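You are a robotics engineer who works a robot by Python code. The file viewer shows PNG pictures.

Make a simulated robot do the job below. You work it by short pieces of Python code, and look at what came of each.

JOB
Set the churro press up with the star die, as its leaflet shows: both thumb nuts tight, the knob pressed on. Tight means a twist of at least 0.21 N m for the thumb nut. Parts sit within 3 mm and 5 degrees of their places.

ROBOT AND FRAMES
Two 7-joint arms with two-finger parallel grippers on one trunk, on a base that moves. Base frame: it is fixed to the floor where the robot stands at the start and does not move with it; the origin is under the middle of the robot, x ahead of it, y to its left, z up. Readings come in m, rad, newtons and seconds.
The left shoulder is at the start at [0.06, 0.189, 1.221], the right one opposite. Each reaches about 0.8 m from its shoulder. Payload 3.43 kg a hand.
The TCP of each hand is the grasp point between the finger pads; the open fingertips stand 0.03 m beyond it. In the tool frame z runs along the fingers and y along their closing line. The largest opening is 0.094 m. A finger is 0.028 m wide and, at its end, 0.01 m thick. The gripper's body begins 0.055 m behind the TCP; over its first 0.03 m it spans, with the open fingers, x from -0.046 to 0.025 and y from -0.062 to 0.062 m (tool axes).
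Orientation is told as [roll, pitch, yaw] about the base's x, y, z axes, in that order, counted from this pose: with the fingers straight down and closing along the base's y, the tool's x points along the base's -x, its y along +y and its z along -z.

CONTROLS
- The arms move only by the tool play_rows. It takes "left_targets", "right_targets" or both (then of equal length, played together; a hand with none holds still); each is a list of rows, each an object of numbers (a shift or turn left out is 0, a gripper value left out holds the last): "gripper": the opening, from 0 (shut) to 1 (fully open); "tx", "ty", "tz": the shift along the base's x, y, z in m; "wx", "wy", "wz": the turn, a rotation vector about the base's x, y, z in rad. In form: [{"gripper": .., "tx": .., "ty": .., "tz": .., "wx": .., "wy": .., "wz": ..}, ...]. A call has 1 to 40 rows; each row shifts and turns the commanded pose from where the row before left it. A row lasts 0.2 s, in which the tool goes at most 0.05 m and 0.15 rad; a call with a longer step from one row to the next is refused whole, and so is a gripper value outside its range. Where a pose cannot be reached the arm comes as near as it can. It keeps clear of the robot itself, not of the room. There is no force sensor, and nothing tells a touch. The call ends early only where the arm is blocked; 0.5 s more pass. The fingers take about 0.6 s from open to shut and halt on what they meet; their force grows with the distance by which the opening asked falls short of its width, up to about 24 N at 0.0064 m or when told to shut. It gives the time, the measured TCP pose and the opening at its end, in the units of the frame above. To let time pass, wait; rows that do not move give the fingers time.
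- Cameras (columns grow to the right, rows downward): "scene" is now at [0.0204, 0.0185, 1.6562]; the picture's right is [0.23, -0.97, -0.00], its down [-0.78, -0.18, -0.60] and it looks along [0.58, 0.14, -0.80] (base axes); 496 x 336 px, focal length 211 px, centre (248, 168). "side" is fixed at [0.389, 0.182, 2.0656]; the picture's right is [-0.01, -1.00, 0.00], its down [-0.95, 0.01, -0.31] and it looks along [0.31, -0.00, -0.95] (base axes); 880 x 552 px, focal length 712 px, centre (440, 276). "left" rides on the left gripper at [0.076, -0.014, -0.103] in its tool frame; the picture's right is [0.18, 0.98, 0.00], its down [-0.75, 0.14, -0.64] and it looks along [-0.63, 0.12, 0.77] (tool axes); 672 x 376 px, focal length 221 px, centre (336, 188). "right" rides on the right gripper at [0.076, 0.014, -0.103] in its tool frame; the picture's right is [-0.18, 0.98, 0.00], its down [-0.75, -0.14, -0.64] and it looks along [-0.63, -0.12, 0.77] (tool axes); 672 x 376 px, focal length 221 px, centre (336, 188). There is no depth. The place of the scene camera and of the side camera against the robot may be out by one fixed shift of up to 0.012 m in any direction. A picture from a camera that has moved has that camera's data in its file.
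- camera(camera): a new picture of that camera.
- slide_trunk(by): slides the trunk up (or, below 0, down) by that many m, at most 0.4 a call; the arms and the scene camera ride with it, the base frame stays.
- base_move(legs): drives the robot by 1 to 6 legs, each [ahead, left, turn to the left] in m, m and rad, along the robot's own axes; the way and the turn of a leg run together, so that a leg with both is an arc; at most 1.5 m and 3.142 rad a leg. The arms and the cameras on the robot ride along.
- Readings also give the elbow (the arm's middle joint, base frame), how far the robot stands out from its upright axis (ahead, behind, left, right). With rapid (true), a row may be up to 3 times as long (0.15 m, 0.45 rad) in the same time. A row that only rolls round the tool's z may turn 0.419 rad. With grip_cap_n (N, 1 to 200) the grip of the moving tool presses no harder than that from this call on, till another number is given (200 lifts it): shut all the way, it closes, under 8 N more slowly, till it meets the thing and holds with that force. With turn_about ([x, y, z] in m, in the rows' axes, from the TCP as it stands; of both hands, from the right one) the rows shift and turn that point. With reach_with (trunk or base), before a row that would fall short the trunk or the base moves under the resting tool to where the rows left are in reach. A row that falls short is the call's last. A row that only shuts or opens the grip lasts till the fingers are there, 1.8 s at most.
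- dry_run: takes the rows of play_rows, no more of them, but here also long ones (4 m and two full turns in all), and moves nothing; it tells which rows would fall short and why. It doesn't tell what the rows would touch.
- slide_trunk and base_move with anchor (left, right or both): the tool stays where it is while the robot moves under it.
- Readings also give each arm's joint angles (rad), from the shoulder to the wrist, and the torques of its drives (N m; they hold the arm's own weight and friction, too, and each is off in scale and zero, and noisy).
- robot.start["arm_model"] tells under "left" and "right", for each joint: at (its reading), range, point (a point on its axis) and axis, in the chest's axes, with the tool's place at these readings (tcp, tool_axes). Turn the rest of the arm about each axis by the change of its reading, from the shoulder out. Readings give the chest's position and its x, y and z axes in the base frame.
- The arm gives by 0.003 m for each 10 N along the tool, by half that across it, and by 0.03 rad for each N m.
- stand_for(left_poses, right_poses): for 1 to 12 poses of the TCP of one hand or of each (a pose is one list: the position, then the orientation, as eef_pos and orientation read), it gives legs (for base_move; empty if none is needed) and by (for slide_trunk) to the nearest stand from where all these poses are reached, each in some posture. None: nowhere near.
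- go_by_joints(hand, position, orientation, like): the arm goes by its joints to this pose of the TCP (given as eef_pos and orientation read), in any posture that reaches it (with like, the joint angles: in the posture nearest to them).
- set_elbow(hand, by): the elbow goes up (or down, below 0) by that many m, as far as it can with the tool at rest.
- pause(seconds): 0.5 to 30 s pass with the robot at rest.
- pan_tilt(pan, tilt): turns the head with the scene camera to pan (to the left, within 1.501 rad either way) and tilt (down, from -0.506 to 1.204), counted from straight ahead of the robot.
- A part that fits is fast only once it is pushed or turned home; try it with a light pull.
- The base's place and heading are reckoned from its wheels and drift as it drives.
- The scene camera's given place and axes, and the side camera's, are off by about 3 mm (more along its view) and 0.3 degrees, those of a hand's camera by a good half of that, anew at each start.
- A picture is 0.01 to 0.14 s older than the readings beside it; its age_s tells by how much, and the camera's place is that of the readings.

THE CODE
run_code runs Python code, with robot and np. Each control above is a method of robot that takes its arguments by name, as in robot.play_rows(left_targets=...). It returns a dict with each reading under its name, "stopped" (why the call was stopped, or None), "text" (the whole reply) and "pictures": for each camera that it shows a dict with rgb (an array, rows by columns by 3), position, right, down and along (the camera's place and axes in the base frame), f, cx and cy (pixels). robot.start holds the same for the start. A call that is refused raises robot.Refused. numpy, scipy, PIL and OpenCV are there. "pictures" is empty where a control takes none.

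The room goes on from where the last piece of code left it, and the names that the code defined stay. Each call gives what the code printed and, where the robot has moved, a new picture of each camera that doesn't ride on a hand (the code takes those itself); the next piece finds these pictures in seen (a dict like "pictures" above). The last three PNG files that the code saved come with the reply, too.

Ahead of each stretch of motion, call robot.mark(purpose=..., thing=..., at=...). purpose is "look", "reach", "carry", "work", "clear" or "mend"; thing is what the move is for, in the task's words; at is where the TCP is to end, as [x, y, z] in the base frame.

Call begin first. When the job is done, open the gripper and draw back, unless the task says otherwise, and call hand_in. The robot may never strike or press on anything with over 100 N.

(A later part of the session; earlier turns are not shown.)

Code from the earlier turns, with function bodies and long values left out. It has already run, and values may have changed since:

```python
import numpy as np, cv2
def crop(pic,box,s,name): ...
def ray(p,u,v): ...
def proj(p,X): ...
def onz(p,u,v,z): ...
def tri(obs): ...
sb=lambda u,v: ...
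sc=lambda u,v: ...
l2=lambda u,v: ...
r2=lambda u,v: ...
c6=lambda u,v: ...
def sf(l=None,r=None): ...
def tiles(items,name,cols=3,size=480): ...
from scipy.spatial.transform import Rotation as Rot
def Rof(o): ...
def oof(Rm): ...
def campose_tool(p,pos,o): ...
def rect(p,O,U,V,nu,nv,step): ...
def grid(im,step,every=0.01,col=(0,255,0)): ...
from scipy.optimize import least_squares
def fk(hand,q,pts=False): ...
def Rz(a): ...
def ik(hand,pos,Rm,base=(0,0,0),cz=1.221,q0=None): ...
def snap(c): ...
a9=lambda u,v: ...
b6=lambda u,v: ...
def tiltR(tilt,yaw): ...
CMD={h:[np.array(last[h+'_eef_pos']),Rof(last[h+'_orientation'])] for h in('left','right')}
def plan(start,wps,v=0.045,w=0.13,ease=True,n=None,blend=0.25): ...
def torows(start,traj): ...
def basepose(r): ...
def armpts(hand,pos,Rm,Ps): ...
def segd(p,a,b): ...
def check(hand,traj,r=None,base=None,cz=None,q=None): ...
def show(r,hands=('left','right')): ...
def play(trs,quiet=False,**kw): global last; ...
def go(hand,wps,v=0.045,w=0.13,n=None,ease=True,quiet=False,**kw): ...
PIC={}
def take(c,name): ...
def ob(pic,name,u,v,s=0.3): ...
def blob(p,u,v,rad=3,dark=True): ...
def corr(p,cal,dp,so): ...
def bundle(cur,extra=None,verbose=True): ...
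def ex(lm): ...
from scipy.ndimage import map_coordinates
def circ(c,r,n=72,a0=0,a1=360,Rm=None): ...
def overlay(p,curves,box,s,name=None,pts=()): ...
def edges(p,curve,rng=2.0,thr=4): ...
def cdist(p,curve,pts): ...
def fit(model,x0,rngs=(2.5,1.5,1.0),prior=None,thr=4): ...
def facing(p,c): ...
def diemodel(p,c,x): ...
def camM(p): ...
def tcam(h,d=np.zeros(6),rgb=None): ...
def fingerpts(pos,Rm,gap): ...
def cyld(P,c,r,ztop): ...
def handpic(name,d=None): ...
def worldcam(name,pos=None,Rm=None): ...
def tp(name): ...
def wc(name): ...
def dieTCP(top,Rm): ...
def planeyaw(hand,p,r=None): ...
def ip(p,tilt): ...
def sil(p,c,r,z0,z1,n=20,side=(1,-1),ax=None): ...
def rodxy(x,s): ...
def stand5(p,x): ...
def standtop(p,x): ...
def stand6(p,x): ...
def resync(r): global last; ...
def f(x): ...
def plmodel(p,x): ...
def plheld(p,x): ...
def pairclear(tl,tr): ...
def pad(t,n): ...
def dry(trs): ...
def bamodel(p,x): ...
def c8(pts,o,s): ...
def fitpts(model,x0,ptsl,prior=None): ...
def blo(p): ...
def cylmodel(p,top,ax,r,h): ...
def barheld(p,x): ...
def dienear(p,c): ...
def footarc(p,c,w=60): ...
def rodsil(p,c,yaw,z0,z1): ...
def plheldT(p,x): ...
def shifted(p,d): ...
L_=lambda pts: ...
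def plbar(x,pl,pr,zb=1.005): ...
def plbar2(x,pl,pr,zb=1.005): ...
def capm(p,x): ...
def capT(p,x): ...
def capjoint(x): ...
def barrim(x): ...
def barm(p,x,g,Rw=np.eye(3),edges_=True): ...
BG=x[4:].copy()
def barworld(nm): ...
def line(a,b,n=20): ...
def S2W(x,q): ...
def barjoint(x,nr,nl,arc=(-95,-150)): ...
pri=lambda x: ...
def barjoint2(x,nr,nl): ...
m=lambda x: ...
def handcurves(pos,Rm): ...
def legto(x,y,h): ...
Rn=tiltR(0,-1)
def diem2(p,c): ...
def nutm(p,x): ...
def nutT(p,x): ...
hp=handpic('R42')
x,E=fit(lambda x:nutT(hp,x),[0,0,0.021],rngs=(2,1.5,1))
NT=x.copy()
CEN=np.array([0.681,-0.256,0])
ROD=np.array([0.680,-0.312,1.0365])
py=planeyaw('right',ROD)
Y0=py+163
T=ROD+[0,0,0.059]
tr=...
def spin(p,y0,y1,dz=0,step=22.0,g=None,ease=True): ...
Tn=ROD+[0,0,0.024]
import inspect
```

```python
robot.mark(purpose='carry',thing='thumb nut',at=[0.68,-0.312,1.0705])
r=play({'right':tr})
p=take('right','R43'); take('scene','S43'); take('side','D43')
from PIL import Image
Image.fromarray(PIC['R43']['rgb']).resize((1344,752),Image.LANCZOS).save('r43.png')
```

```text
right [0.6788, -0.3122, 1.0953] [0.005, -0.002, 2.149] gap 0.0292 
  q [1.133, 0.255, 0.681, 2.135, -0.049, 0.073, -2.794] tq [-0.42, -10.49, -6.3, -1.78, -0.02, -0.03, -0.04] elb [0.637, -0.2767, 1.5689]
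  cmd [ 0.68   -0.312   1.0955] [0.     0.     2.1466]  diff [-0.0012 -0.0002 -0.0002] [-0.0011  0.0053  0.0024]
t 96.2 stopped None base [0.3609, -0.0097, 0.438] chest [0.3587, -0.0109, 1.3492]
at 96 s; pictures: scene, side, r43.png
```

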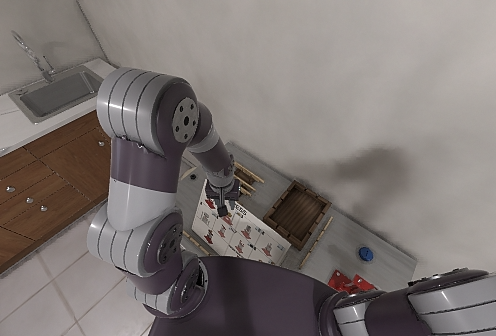

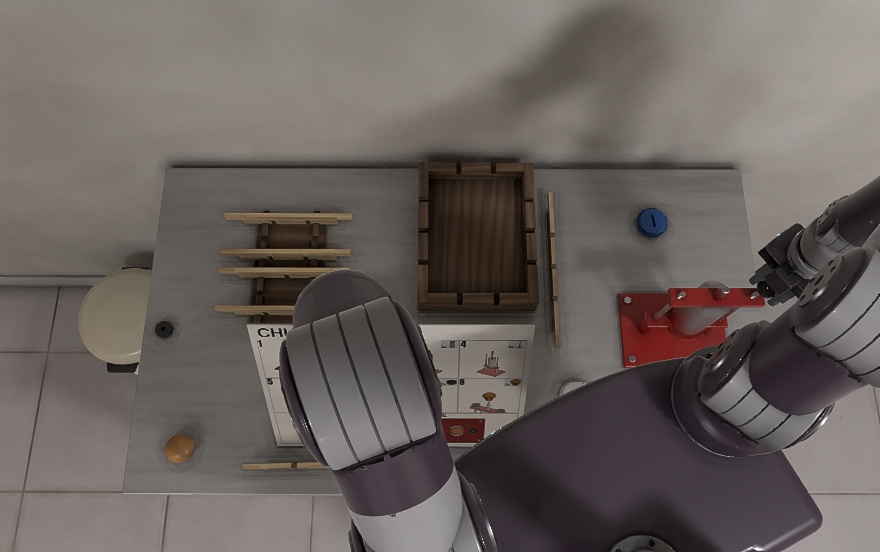

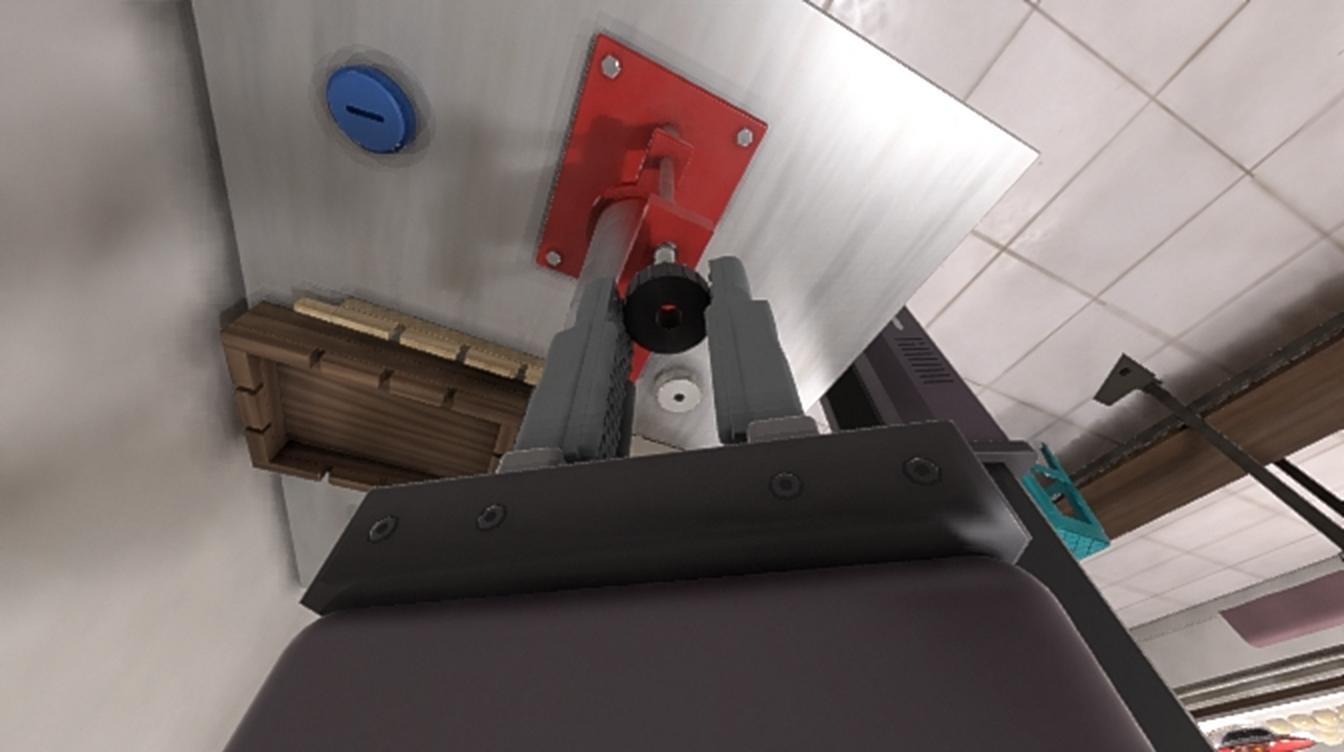

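```python
p=wc('R43'); hp=handpic('R43')
P,Rm=tp('R43'); print(P,BG)
ncur=[cv for _,cv in nutT(hp,NT)]
crop(p,(300,90,375,185),12,'a.png')
cur=[circ(ROD,0.003,20),circ(ROD-[0,0,0.012],0.004,20)]+[cv for _,cv in barm(p,[CEN[0],CEN[1],1.0245,np.pi/2-0.018],BG)]
overlay(p,cur,(300,90,375,185),12,'b.png')
overlay(hp,ncur,(300,90,375,185),12,'c.png')
```

```text
[ 0.6788 -0.3122  1.0953] [0.056  0.0046 0.0067 0.014 ]
at 96 s; pictures: a.png, b.png, c.png
```

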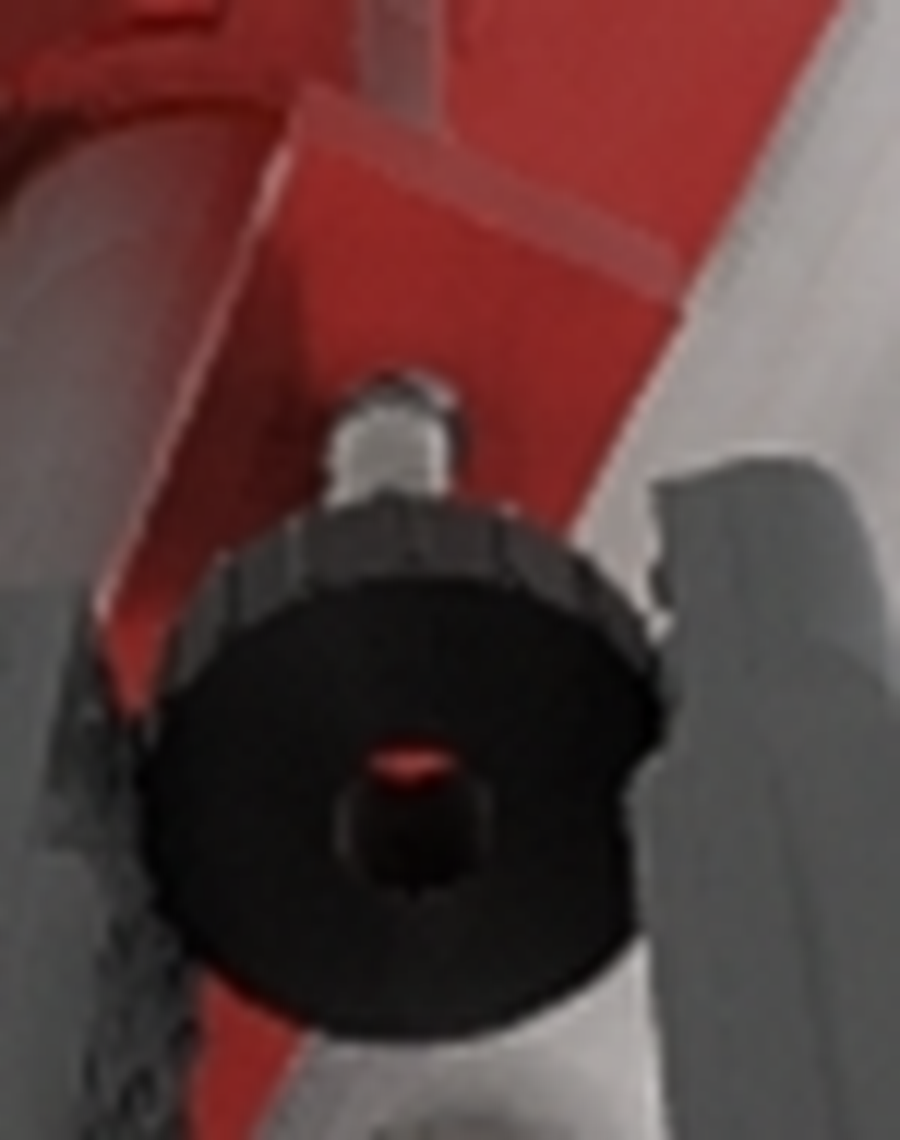

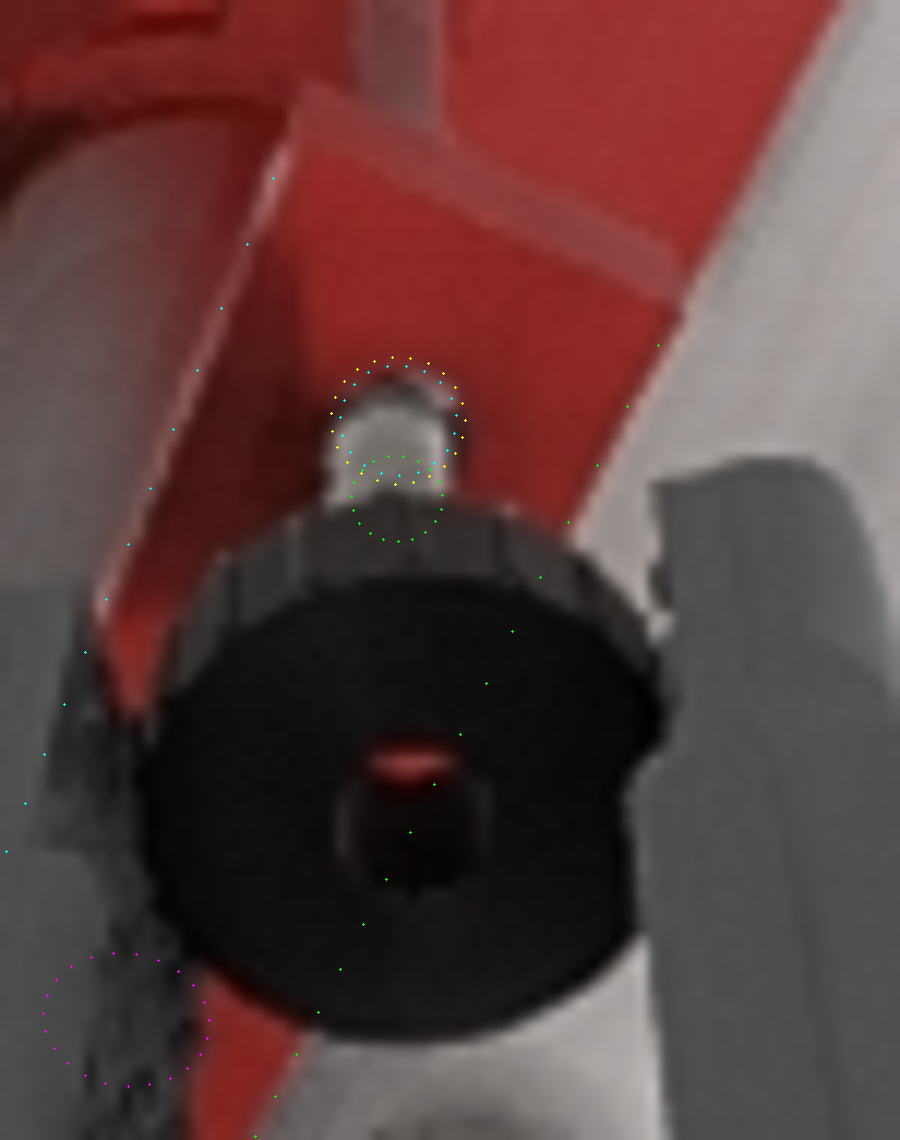

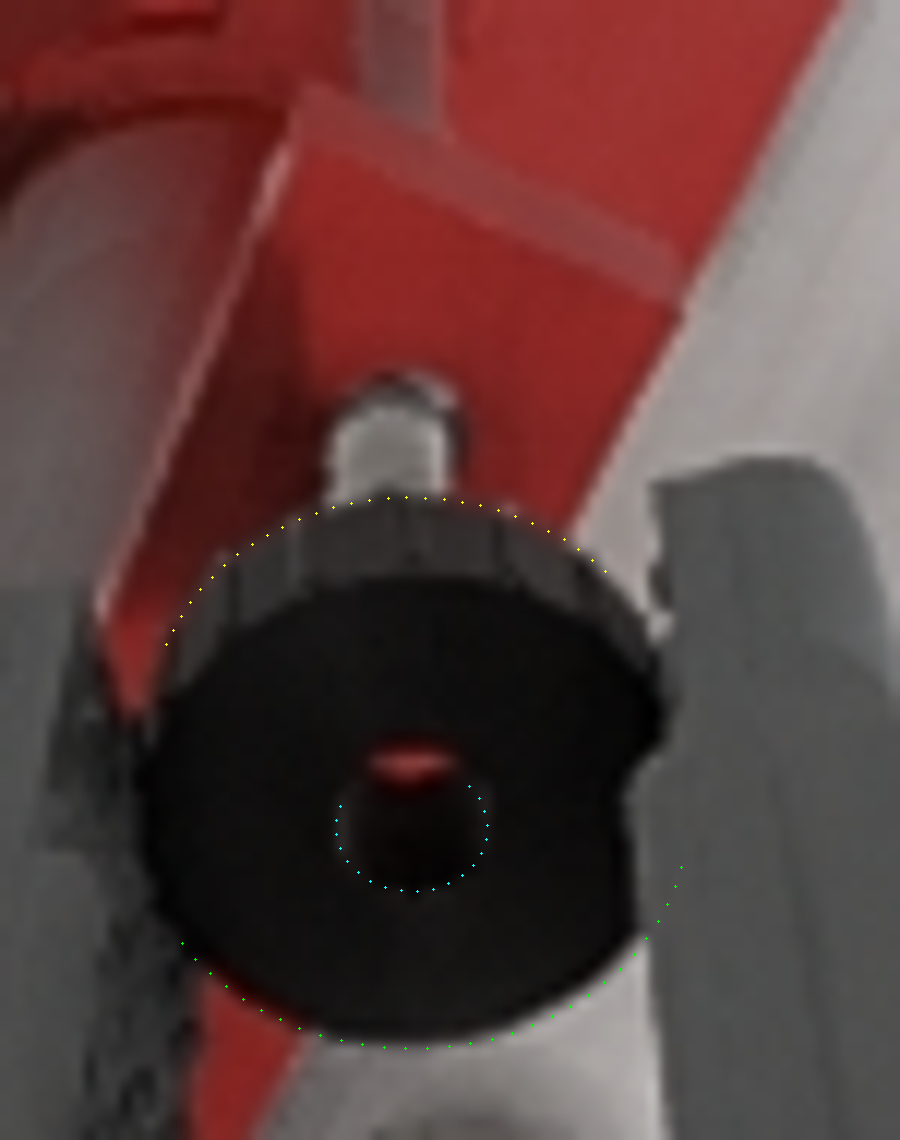

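```python
yw=-0.018
def bolts(c,yw): return [np.r_[c[:2],0]+Rz(yw)@[sx*0.055,sy*0.080,0]+[0,0,0.8125] for sx,sy in((1,-1),(-1,-1),(1,1))]
its=[(p,proj(p,b),10) for b in bolts(CEN,yw)]
print([np.round(proj(p,b),1) for b in bolts(CEN,yw)])
tiles(its,'a.png',3,400)
g=p['rgb'].astype(float)
np.set_printoptions(linewidth=200)
print(np.arange(324,342))
for v in range(118,134): print(v,g[v,324:342,1].astype(int))
for v in range(92,100): print(v,g[v,324:342,1].astype(int))
```

```text
[array([305.4,  33.1]), array([372.5,  67.5]), array([277.8, 129.1])]
[324 325 326 327 328 329 330 331 332 333 334 335 336 337 338 339 340 341]
118 [26 32 38 35 37 36 35 38 37 38 38 37 39 38 37 37 38 36]
119 [24 28 36 36 34 34 35 35 37 38 37 37 36 38 36 36 37 35]
120 [23 27 34 34 31 33 37 40 44 45 49 44 36 34 34 35 36 36]
121 [21 25 31 30 34 40 42 32 29 50 75 74 61 44 33 34 37 35]
122 [ 19  24  28  30  40  52  49  55  58  50  55  85 100  76  42  32  35  35]
123 [ 16  21  22  28  33  47  72  79  76  76  74  76 110  97  46  32  34  33]
124 [ 17  19  15  23  48  75  98 126 117 118 101  95  81  53  38  37  32  31]
125 [ 16  17  14  35  93 131 127 118 119 118 123 134 122  50  34  35  32  31]
126 [ 14  15  18  61 136 132 118 112 113 116 123 140 159  69  31  36  35  32]
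127 [ 18  19  25  72 135 125 112 109 108 110 111 127 156  79  32  35  36  35]
128 [ 18  18  31  88 131 116 110 110 111 111 111 127 153  75  31  35  34  32]
129 [ 18  16  20  63 122 119 115 113 111 104 102 114 146  76  34  32  34  32]
130 [ 17  14  19  68 130 124 117  92  82  96 107 115 140  84  40  33  35  33]
131 [ 17  18  36 101 130 104  84  50  45  50  66  67  76  50  44  41  39  43]
132 [31 38 40 70 60 48 45 41 44 37 46 42 41 39 41 40 43 56]
133 [67 47 41 44 42 41 43 43 47 39 46 48 42 42 42 43 43 37]
92 [37 35 36 37 38 48 62 58 59 61 62 65 72 48 44 52 47 47]
93 [35 35 33 36 38 54 63 60 60 62 63 65 73 48 39 47 47 46]
94 [36 34 34 34 38 47 61 61 62 64 66 67 74 52 39 45 48 48]
95 [35 35 34 33 37 45 61 64 63 64 67 68 72 57 46 46 49 48]
96 [35 41 40 35 35 41 60 65 64 67 69 69 72 55 49 48 48 48]
97 [35 52 57 52 42 45 58 62 64 68 71 71 71 53 49 48 48 48]
98 [40 52 56 56 57 56 59 61 67 70 73 73 72 51 49 48 48 48]
99 [54 54 55 55 56 58 61 63 66 71 74 75 73 55 49 48 49 50]
at 96 s; pictures: a.png
```

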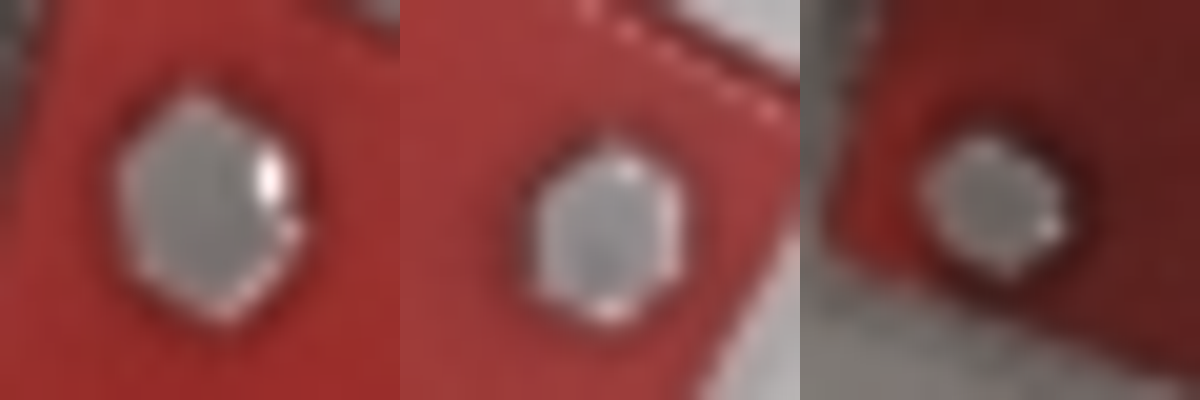

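```python
print([(k,v.get('stand')) for k,v in PIC.items() if k[0] in 'RL'][-22:])
for nm in ['R38','R39','R40','L37','L38','L39']:
    if nm in PIC: print(nm,tp(nm)[0],np.round(oof(tp(nm)[1]),2))
```

```text
[('R30', 3), ('R31', 3), ('L31', 3), ('R32', 3), ('R33', 3), ('L33', 3), ('R34', 3), ('L34', 3), ('R35', 3), ('L35', 3), ('R36', 3), ('L36', 3), ('R37', 3), ('L37', 3), ('L38', 3), ('R39', 4), ('L39', 4), ('R40', 4), ('L40', 4), ('R41', 4), ('R42', 4), ('R43', 4)]
R39 [0.79   0.0683 1.1717] [-0.   -0.    1.19]
R40 [ 0.9606 -0.1354  0.8828] [ 0.   -0.   -0.02]
L37 [0.6418 0.0015 1.1791] [ 0.   -0.   -0.09]
L38 [0.6417 0.0013 1.1791] [ 0.   -0.   -0.09]
L39 [0.5764 0.2711 1.1799] [ 0.   -0.01  0.57]
at 96 s; pictures: none, as the robot has not moved
```

```python
C3=np.array([0.685,-0.2505]); items=[]
ims=[]
for nm in ['R36','R37','L37']:
    q=wc(nm); print(nm,tp(nm)[0],np.round(oof(tp(nm)[1]),2))
    for s in(1,-1):
        c=np.r_[C3+s*0.056*np.array([0.018,1]),1.0365]; u=proj(q,c)
        ims.append(overlay(q,[circ(c,0.003,16),circ(c-[0,0,0.012],0.0046,16)],(u[0]-16,u[1]-16,u[0]+16,u[1]+16),14))
o=Image.new('RGB',(448*3,448*2))
for i,im in enumerate(ims): o.paste(im,((i//2)*448,(i%2)*448))
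o.save('a.png')
```

```text
R36 [ 0.6836 -0.2479  1.0482] [ 0.   -0.    1.55]
R37 [ 0.6842 -0.2499  1.0463] [ 0.   -0.    1.55]
L37 [0.6418 0.0015 1.1791] [ 0.   -0.   -0.09]
at 96 s; pictures: a.png
```

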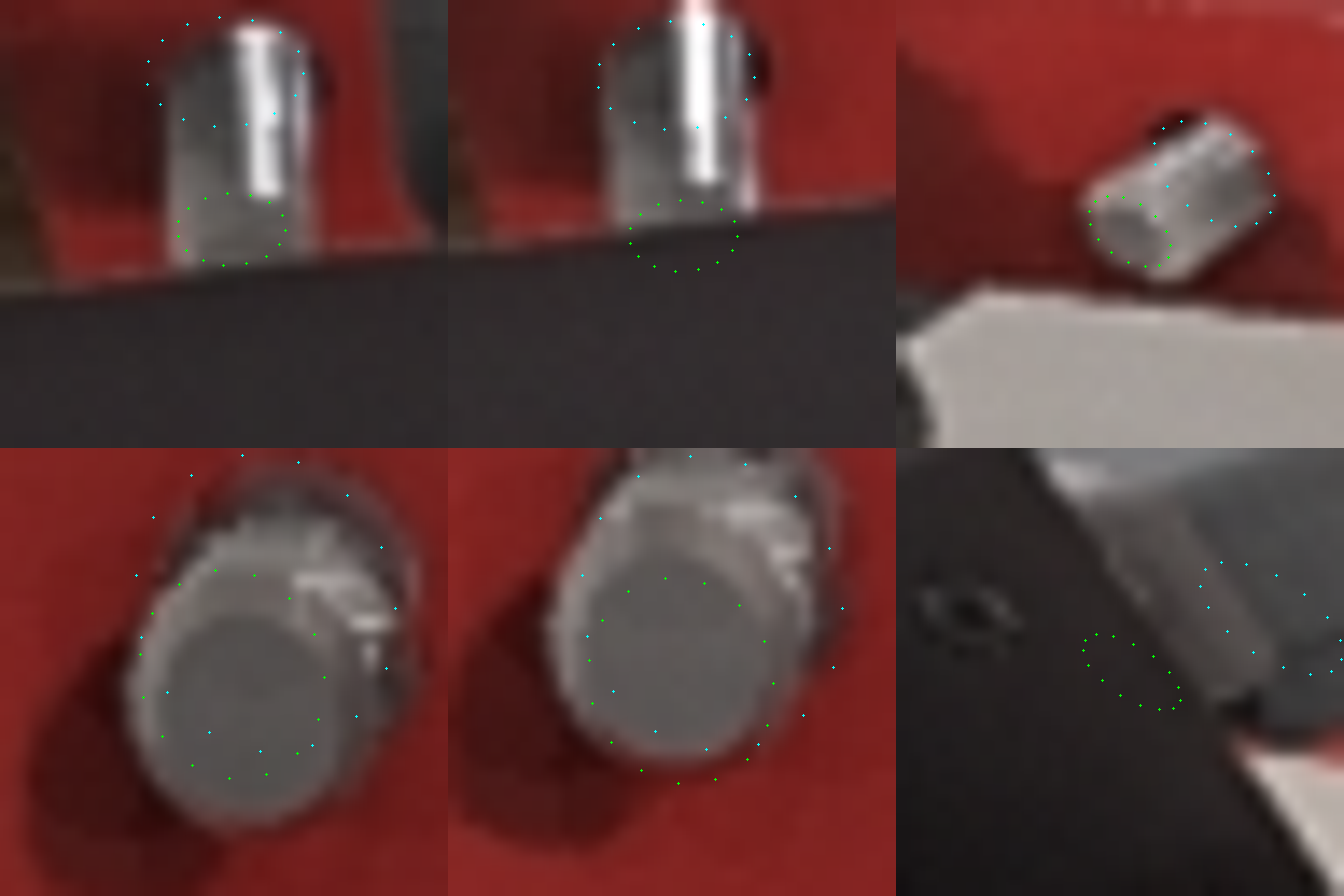

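```python
def m(x):
    c=np.array([x[0],x[1],1.0245]); u=np.array([np.cos(x[2]),np.sin(x[2]),0]); v=np.array([-u[1],u[0],0])
    return [(p,np.array([c+v*0.014+u*t for t in np.linspace(-0.012,0.012,20)])),(p,np.array([c-v*0.014+u*t for t in np.linspace(-0.014,0.0,12)]))]
h1=onz(p,333.2,126.2,1.0245); h2=onz(p,332.65,128.3,1.0245+0.005); print(h1,h2)
# bar end corners
c1=onz(p,300+302/12,90+120/12,1.0245); c2=onz(p,300+685/12,90+312/12,1.0245); print(c1,c2,np.linalg.norm(c1-c2),(c1+c2)/2)
q=wc('R37'); print('end of bar earlier'); 
crop(q,(250,0,420,130),7,'a.png')
nutc=P+Rm@(np.array(NT)+[0,0,0.014]); print('hub bottom',nutc, 'cam',p['position'])
for (u,v),b in zip([(305.4,33.2),(372.5,68.7),(276.7,129.2)],bolts(CEN,yw)): print(onz(p,u,v,0.8125)-b)
```

```text
[ 0.6796 -0.3111  1.0245] [ 0.6802 -0.3114  1.0295]
[ 0.6933 -0.3284  1.0245] [ 0.6652 -0.3265  1.0245] 0.028231036433358572 [ 0.6793 -0.3275  1.0245]
end of bar earlier
hub bottom [ 0.6787 -0.3119  1.0613] cam [ 0.7083 -0.3843  1.198 ]
[-0.      0.0001  0.    ]
[-0.0008  0.0015  0.    ]
[0.0018 0.001  0.    ]
at 96 s; pictures: a.png
```

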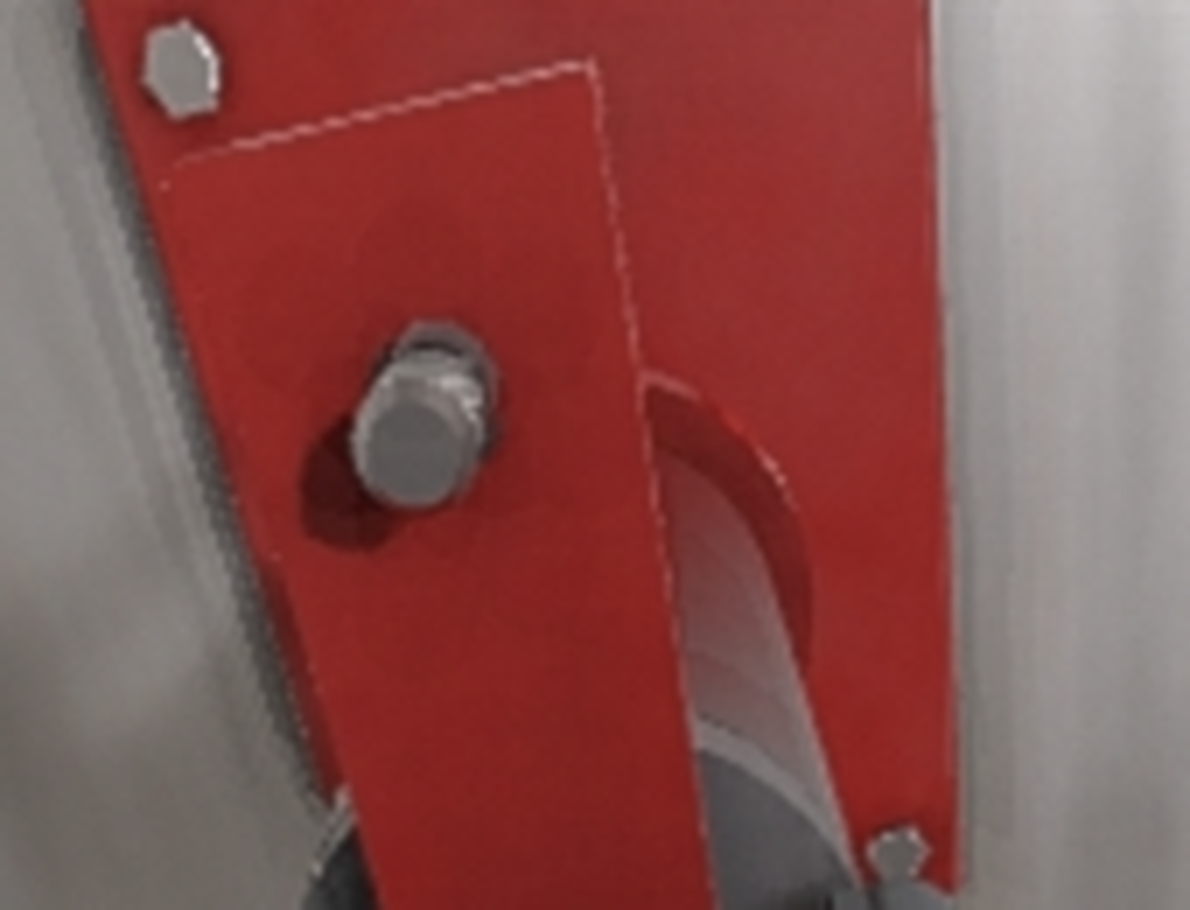

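```python
R0=CMD['right'][1]
r=go('right',[([0.6812,-0.3113,1.0715],R0)],v=0.012)
take('right','R44'); p=wc('R44'); hp=handpic('R44'); P,Rm=tp('R44')
ROD=np.array([0.6800,-0.3112,1.0365])
cc=[np.array([[0.6933,-0.3284,1.0245],[0.6652,-0.3265,1.0245]]),circ(ROD-[0,0,0.012],0.0046,20)]+[cv for _,cv in barm(p,[0.6812,-0.2552,1.0245,np.pi/2-0.018],BG)][3:]
overlay(p,cc,(290,95,385,190),11,'b.png')
overlay(hp,[cv for _,cv in nutT(hp,NT)],(290,95,385,190),11,'c.png')
```

```text
right [0.6818, -0.3112, 1.0716] [0.004, -0.002, 2.149] gap 0.0292 
  q [1.131, 0.307, 0.747, 2.068, -0.127, 0.021, -2.712] tq [-0.03, -10.12, -6.48, -1.43, 0.04, -0.13, -0.04] elb [0.6511, -0.2835, 1.5469]
  cmd [ 0.6812 -0.3113  1.0715] [ 0.  0. -0.]  diff [0.0006 0.0001 0.0001] [0.0045 0.0031 2.149 ]
t 97.5 stopped None base [0.3609, -0.0097, 0.438] chest [0.3594, -0.0111, 1.3472]
at 97 s; pictures: scene, side, b.png, c.png
```

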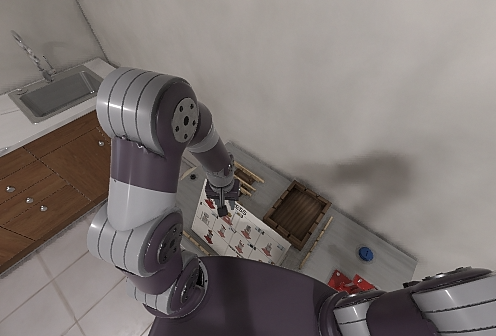

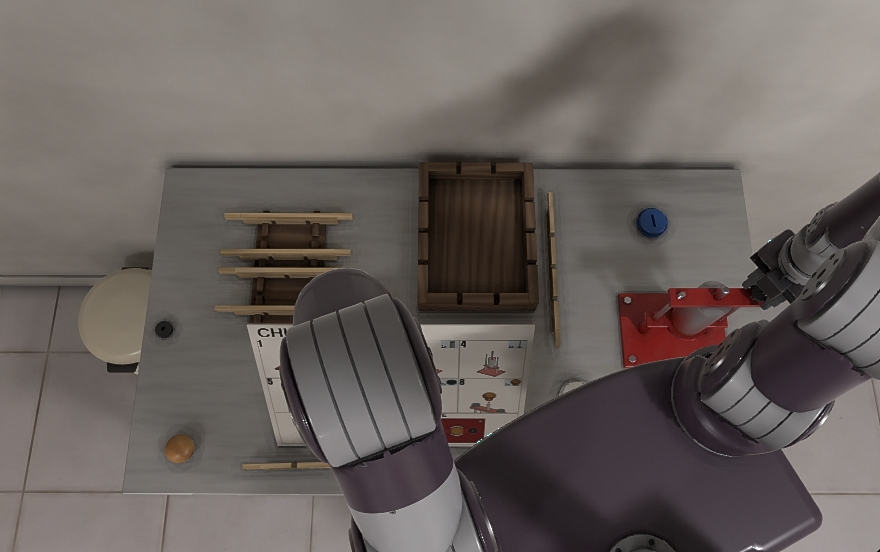

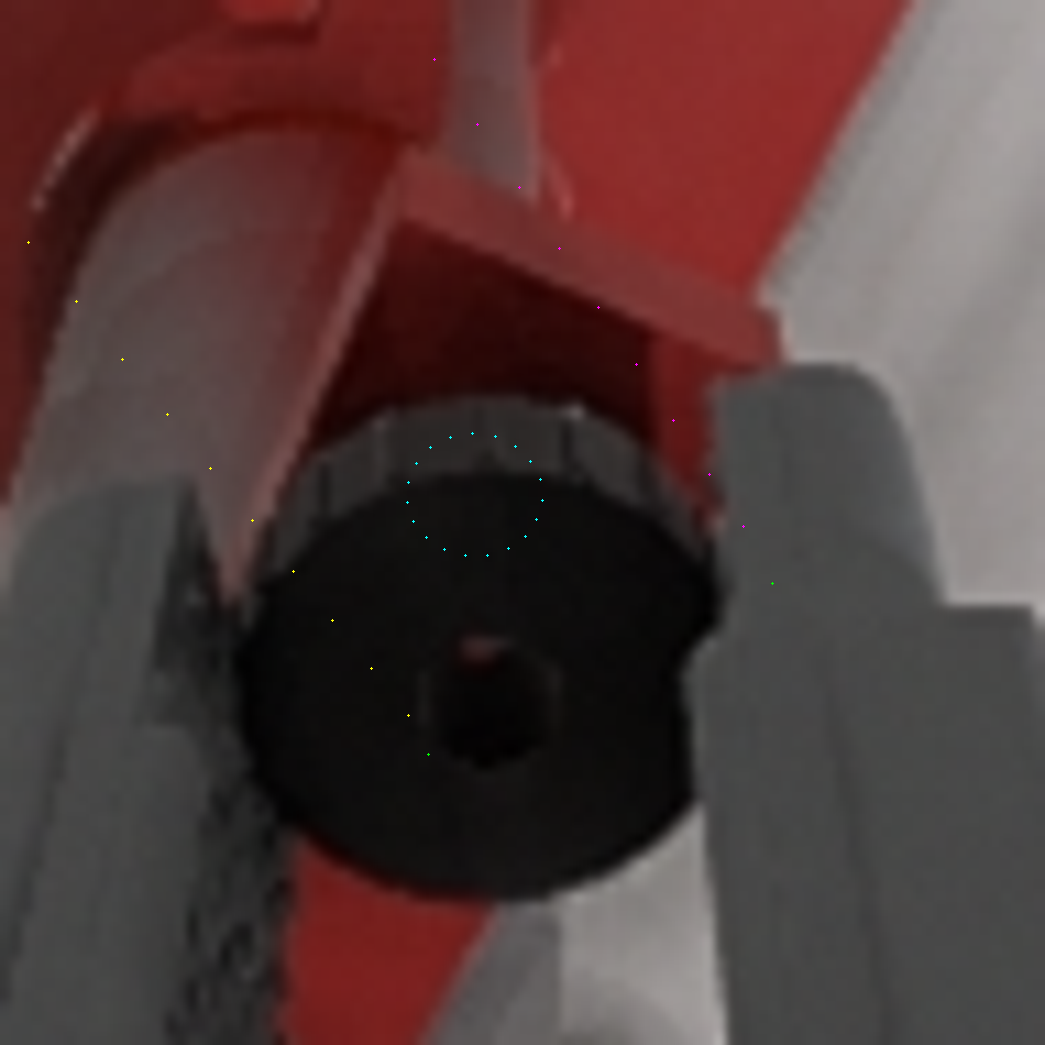

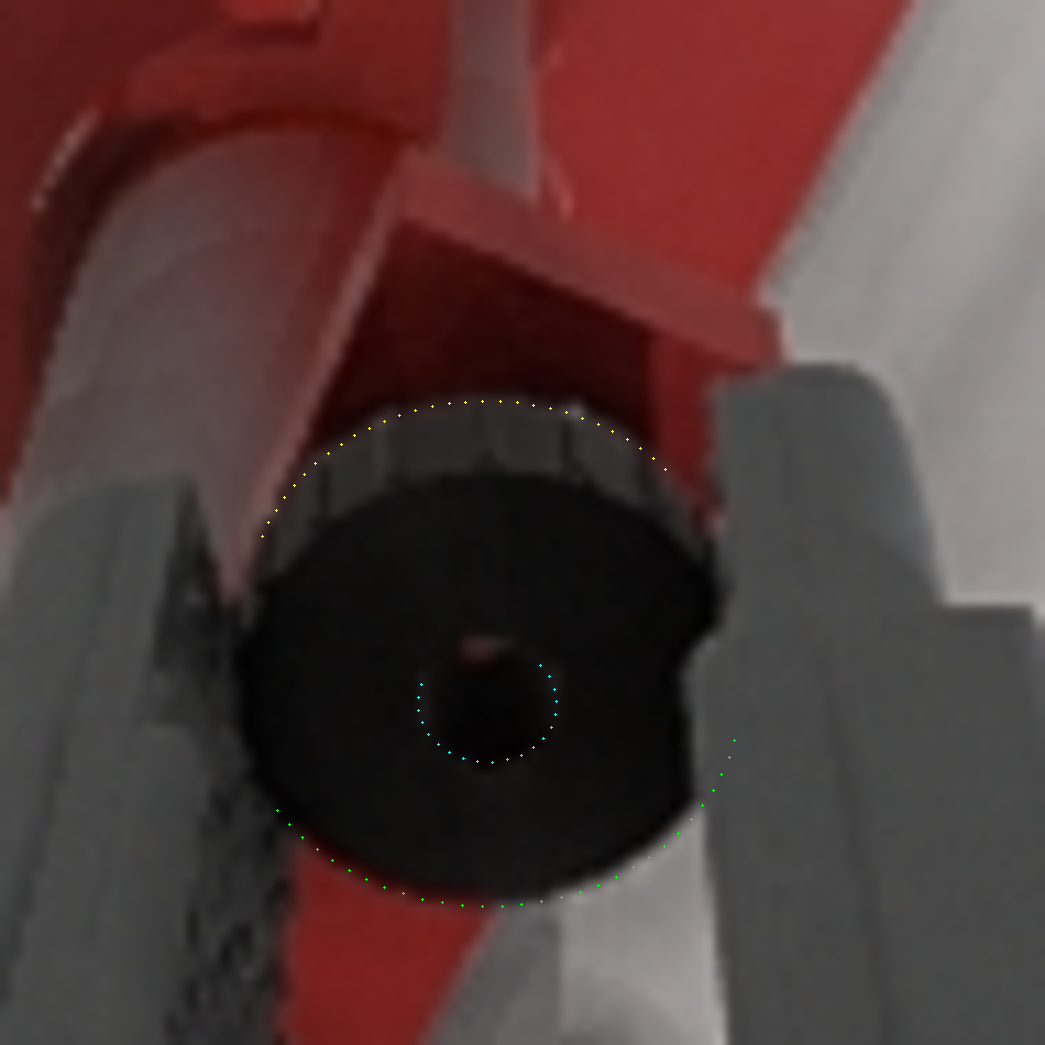

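```python
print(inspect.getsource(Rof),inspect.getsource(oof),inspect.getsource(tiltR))
R0=np.diag([-1.,1,-1])
print(oof(CMD['right'][1]))
import types
used=set()
for k,f in list(globals().items()):
    if isinstance(f,types.FunctionType) and f.__globals__ is globals():
        def names(c):
            s=set(c.co_names)
            for k_ in c.co_consts:
                if hasattr(k_,'co_names'): s|=names(k_)
            return s
        used|={n for n in names(f.__code__) if n in globals() and not callable(globals()[n]) and not isinstance(globals()[n],types.ModuleType)}
print(sorted(used))
p=wc('R44'); hp=handpic('R44'); P,Rm=tp('R44')
cc=[np.array([[0.6933,-0.3284,1.0245],[0.6652,-0.3265,1.0245]]),circ(ROD-[0,0,0.012],0.0046,20)]+[cv for _,cv in barm(p,[0.6812,-0.2552,1.0245,np.pi/2-0.018],BG)][3:]
overlay(p,cc,(290,95,385,190),11,'b.png')
c1n=onz(p,290+398/11,95+212/11,1.0245); c2n=onz(p,290+780/11,95+380/11,1.0245); print(c1n,c2n,c1n-c1)
print('hub',P+Rm@(np.array(NT)+[0,0,0.014]))
```

```text
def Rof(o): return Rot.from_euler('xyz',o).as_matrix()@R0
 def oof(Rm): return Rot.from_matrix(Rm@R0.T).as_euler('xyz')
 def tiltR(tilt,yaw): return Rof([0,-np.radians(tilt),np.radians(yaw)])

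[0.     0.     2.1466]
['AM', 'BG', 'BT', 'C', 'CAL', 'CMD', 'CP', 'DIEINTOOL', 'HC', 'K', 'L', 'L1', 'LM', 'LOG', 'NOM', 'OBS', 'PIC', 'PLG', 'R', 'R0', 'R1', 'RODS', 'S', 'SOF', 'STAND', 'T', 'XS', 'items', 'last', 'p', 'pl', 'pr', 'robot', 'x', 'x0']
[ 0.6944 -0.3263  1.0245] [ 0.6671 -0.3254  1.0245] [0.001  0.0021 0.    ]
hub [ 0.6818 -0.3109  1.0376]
at 97 s; pictures: b.png
```

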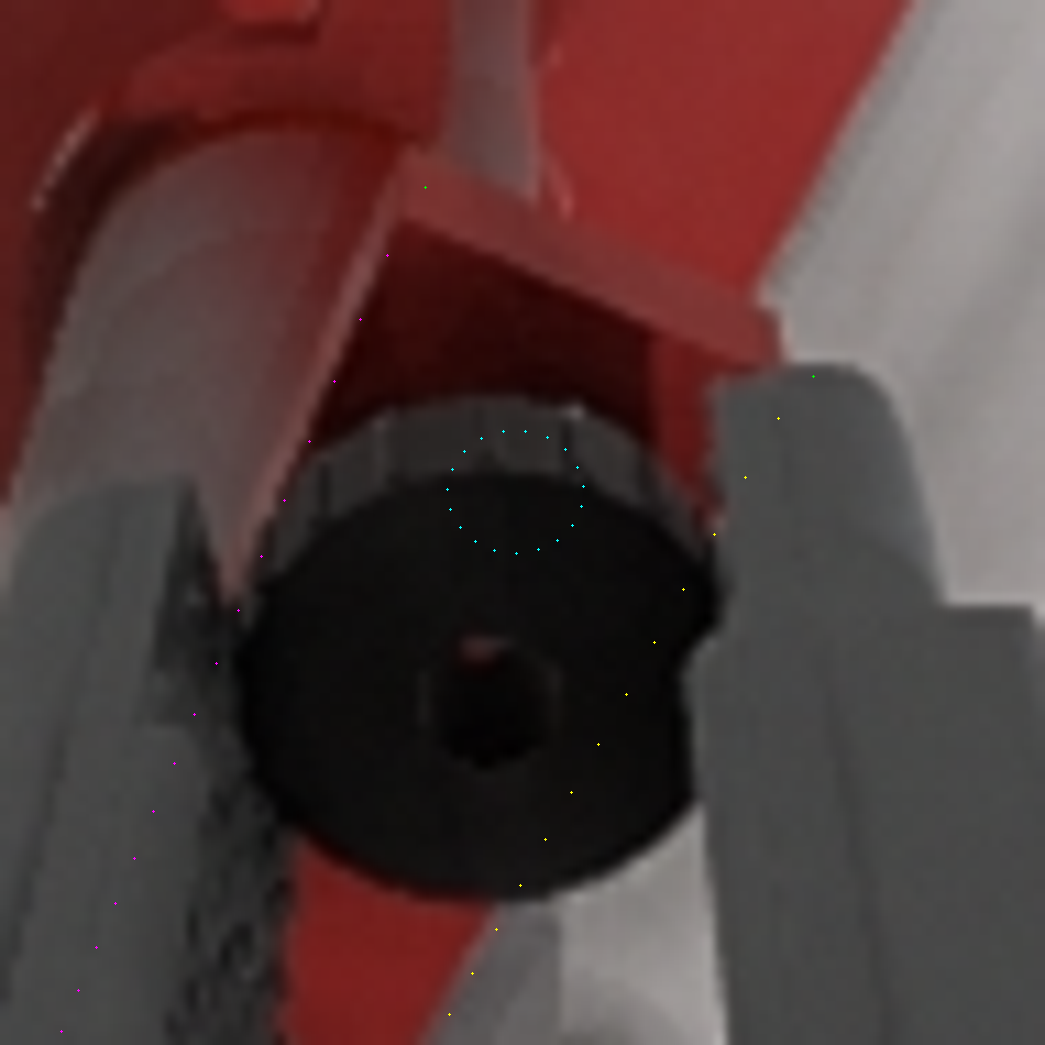

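```python
def movecam(p,x,about):
    Q=Rot.from_rotvec(x[3:6]).as_matrix()
    return dict(p,position=about+Q@(p['position']-about)+x[:3],right=Q@p['right'],down=Q@p['down'],along=Q@p['along'])
def samp(im,uv): return np.stack([map_coordinates(im[...,c],[uv[:,1]-0.5,uv[:,0]-0.5],order=1,mode='nearest') for c in range(3)],-1)
def patchmatch(pa,pb,X,half,sh=5):
    """X: centre of a level patch (world, frame of pa); returns its pixel in pb"""
    g=np.linspace(-half,half,25); G=np.array([[X[0]+a,X[1]+b,X[2]] for a in g for b in g if a*a+b*b<=half*half])
    A=samp(cv2.GaussianBlur(pa['rgb'].astype(np.float32),(0,0),0.7),proj(pa,G)); A=A-A.mean(0); B=cv2.GaussianBlur(pb['rgb'].astype(np.float32),(0,0),0.7); ub=proj(pb,G)
    def sc(d):
        b=samp(B,ub+d); b=b-b.mean(0); return -(A*b).sum()/np.sqrt((A*A).sum()*(b*b).sum()+1e-9)
    ds=[(a,b) for a in np.arange(-sh,sh+.1,1) for b in np.arange(-sh,sh+.1,1)]; d=np.array(min(ds,key=lambda d:sc(np.array(d))),float)
    from scipy.optimize import minimize
    s=minimize(sc,d,method='Nelder-Mead',options=dict(xatol=0.01,fatol=1e-6,initial_simplex=d+np.array([[0,0],[.5,0],[0,.5]])))
    return proj(pb,X)+s.x,-s.fun
pa=wc('R43'); pb=wc('R44')
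FE=[(onz(pa,305.4,33.2,0.8125),0.013),(onz(pa,372.5,68.7,0.8125),0.013),(onz(pa,276.7,129.2,0.8125),0.013),(onz(pa,182,55.5,0.8145),0.02),(onz(pa,339.5,198.5,0.8145),0.012),(onz(pa,519,77,0.8005),0.03),(c1,0.004)]
ob=[]
for X,h in FE:
    u,s=patchmatch(pa,pb,X,h); ob.append((X,u,s)); print(np.round(X,4),np.round(u,2),np.round(u-proj(pb,X),2),round(s,3))
Image.fromarray(pb['rgb']).resize((1344,752),Image.LANCZOS).save('a.png')
```

```text
[ 0.7345 -0.3368  0.8125] [304.89  35.6 ] [-1.25  0.37] 0.975
[ 0.6237 -0.3335  0.8125] [375.71  72.71] [-1.15  0.2 ] 0.988
[ 0.7392 -0.176   0.8125] [274.96 135.39] [-1.    0.27] 0.994
[ 0.897  -0.2394  0.8145] [174.41  59.12] [-1.3   0.44] 0.982
[ 0.5633 -0.0617  0.8145] [340.43 205.93] [-0.73  0.31] 0.997
[ 0.3913 -0.4143  0.8005] [529.24  81.02] [-1.6  -0.04] 0.974
[ 0.6933 -0.3284  1.0245] [327.43 109.78] [-1.24 -2.22] 0.806
at 97 s; pictures: a.png
```

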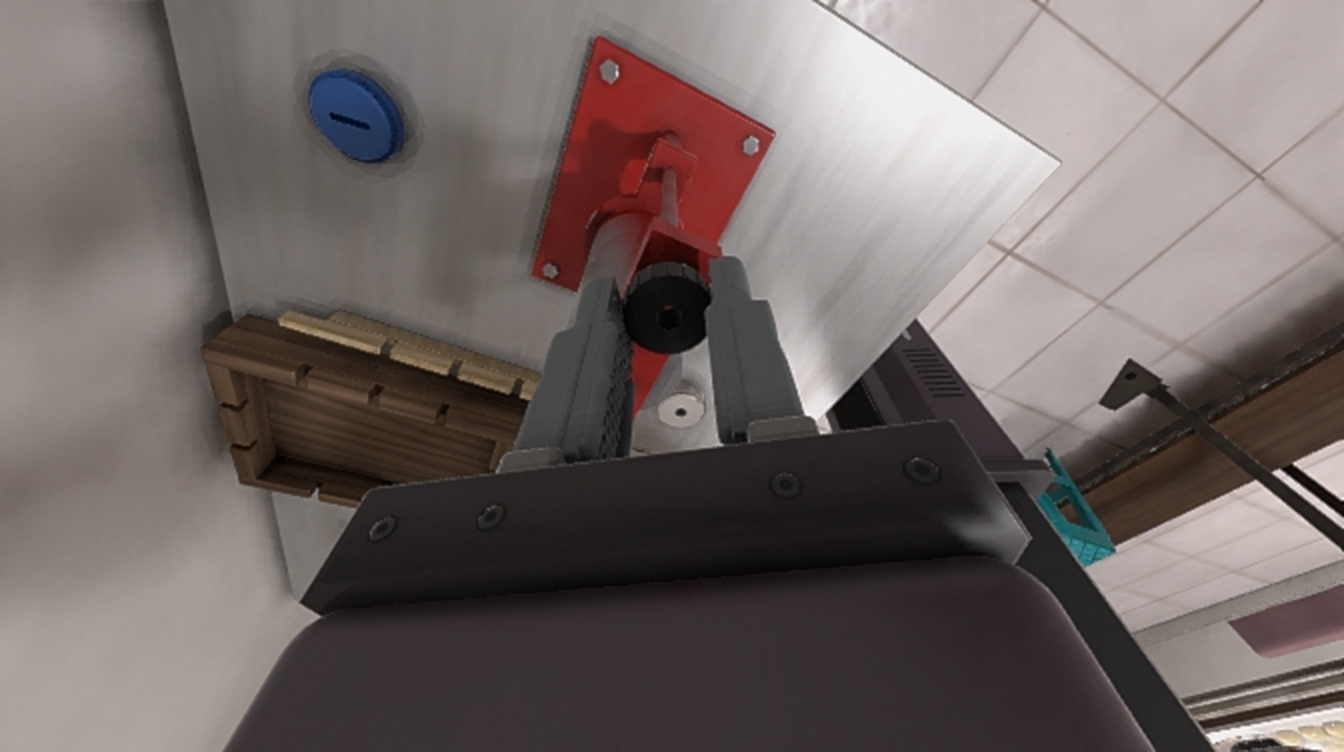

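```python
def pnp(pb,ob,about,srot=0.003,spos=0.003):
    def f(x):
        q=movecam(pb,x,about)
        return np.concatenate([(proj(q,X)-u)/sg for X,u,sg in ob]+[x[:3]/spos,x[3:]/srot])
    s=least_squares(f,np.zeros(6),x_scale=1e-3,loss='soft_l1'); sd=np.sqrt(np.diag(np.linalg.pinv(s.jac.T@s.jac)))
    print('pnp mm/mrad',np.round(s.x*1000,2),'sd',np.round(sd*1000,2),'res',np.round(s.fun[:-6],1)); return s.x
o1=[(X,u,0.1) for X,u,s in ob[:6]]
x1=pnp(pb,o1,P)
o2=o1+[(c1,np.array([290+398/11,95+212/11]),0.6),(c2,np.array([290+780/11,95+380/11]),0.8)]
x2=pnp(pb,o2,P)
for x in(x1,x2): print('hub true',P+x[:3]+Rot.from_rotvec(x[3:]).as_matrix()@Rm@(np.array(NT)+[0,0,0.014]),'rod',ROD)
q=movecam(pb,x2,P)
def barend(dz=0): return [line(c1+[0,0,dz],c2+[0,0,dz],15)]
cc=barend()+barend(-0.012)+[line(c1,c1+[0.001,0.04,0],20)]+[cv for _,cv in sil(q,ROD,0.004,0.92,1.0,10)]
ia=overlay(pa,cc,(310,80,375,145),10); ib=overlay(q,cc,(310,85,375,150),10)
o=Image.new('RGB',(1300,650)); o.paste(ia,(0,0)); o.paste(ib,(650,0)); o.save('a.png')
```

```text
pnp mm/mrad [-0.95 -0.15  0.05 -3.19  1.91 -0.42] sd [0.29 0.35 0.16 1.28 0.9  0.34] res [-0.1 -0.5 -0.5 -0.1  0.4  0.6 -0.  -0.   0.3 -0.4  0.1  0.5]
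pnp mm/mrad [-0.99 -0.63  0.02 -1.53  1.96 -0.46] sd [0.31 0.4  0.17 1.49 0.96 0.37] res [-0.6 -0.2 -0.9  0.2  0.3  0.2  0.   0.1  0.1 -1.5  0.6  0.7  1.1 -3.3  1.6 -0.1]
hub true [ 0.6807 -0.3111  1.0376] rod [ 0.68   -0.3112  1.0365]
hub true [ 0.6807 -0.3115  1.0376] rod [ 0.68   -0.3112  1.0365]
at 97 s; pictures: a.png
```

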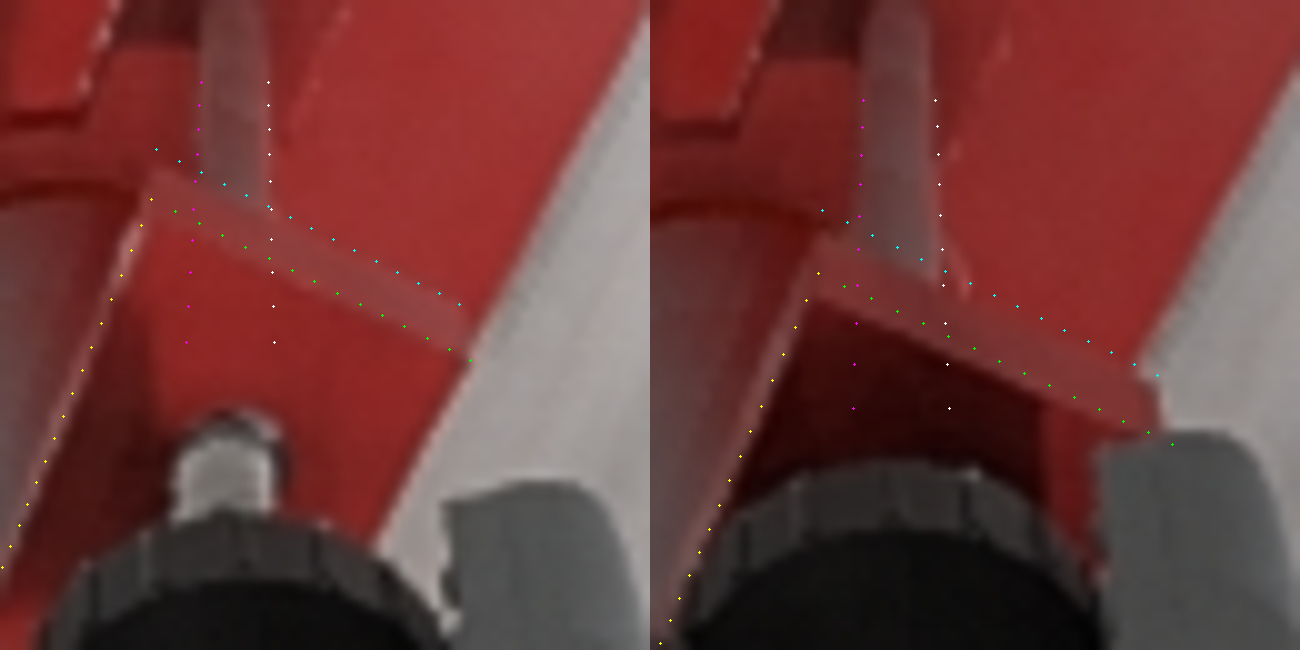

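```python
Rk=CMD['right'][1]
r=go('right',[([0.6809,-0.3113,1.0665],Rk)],v=0.003,ease=False)
def track(name,ref='R43',FEs=None,quiet=False):
    pb=wc(name); P,Rm=tp(name); ob=[]
    for X,h in (FEs or FE[:6]):
        u0=proj(pb,X)
        if not(10<u0[0]<660 and 10<u0[1]<366): continue
        u,s=patchmatch(wc(ref),pb,X,h)
        if s>0.9: ob.append((X,u,0.1))
    x=pnp(pb,ob,P); print(name,len(ob),'true TCP',P+x[:3],'cmd',PIC[name]['cmd'][0]); return x
take('right','R45'); x=track('R45')
hp=handpic('R45'); hq=handpic('R44')
xa,_=fit(lambda x:nutT(hq,x),NT,prior=lambda x:(x-NT)/0.002); xb,_=fit(lambda x:nutT(hp,x),NT,prior=lambda x:(x-NT)/0.002)
tiles([(hq,(335,145),45),(hp,(335,145),45)],'a.png',2,650)
```

```text
right [0.6796, -0.3105, 1.0661] [0.005, -0.004, 2.149] gap 0.0292 
  q [1.133, 0.297, 0.803, 2.028, -0.148, 0.017, -2.693] tq [0.14, -10.32, -7.4, -1.67, 0.1, -0.25, -0.09] elb [0.6501, -0.2874, 1.5453]
  cmd [ 0.6809 -0.3113  1.0665] [0.     0.     2.1466]  diff [-0.0013  0.0008 -0.0004] [0.0006 0.0064 0.0024]
t 98.2 stopped None base [0.3609, -0.0096, 0.438] chest [0.3596, -0.0108, 1.3476]
pnp mm/mrad [ 0.33  0.26 -0.17 -5.56  1.04 -1.5 ] sd [0.34 0.42 0.17 1.53 1.01 0.42] res [-0.2 -1.4 -1.7 -0.2  1.8  1.9 -0.1 -0.1  0.8 -0.7  0.1  1.3]
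R45 6 true TCP [ 0.6799 -0.3102  1.0659] cmd [ 0.6809 -0.3113  1.0665]
fit [ 0.0002 -0.0005  0.0198] sd mm [0.16 0.07 0.27] rms px [(26, 0.15), (19, 0.49), (28, 0.3)]
fit [ 0.0004 -0.0006  0.0196] sd mm [0.17 0.07 0.27] rms px [(26, 0.13), (19, 0.4), (28, 0.36)]
at 98 s; pictures: scene, side, a.png
```

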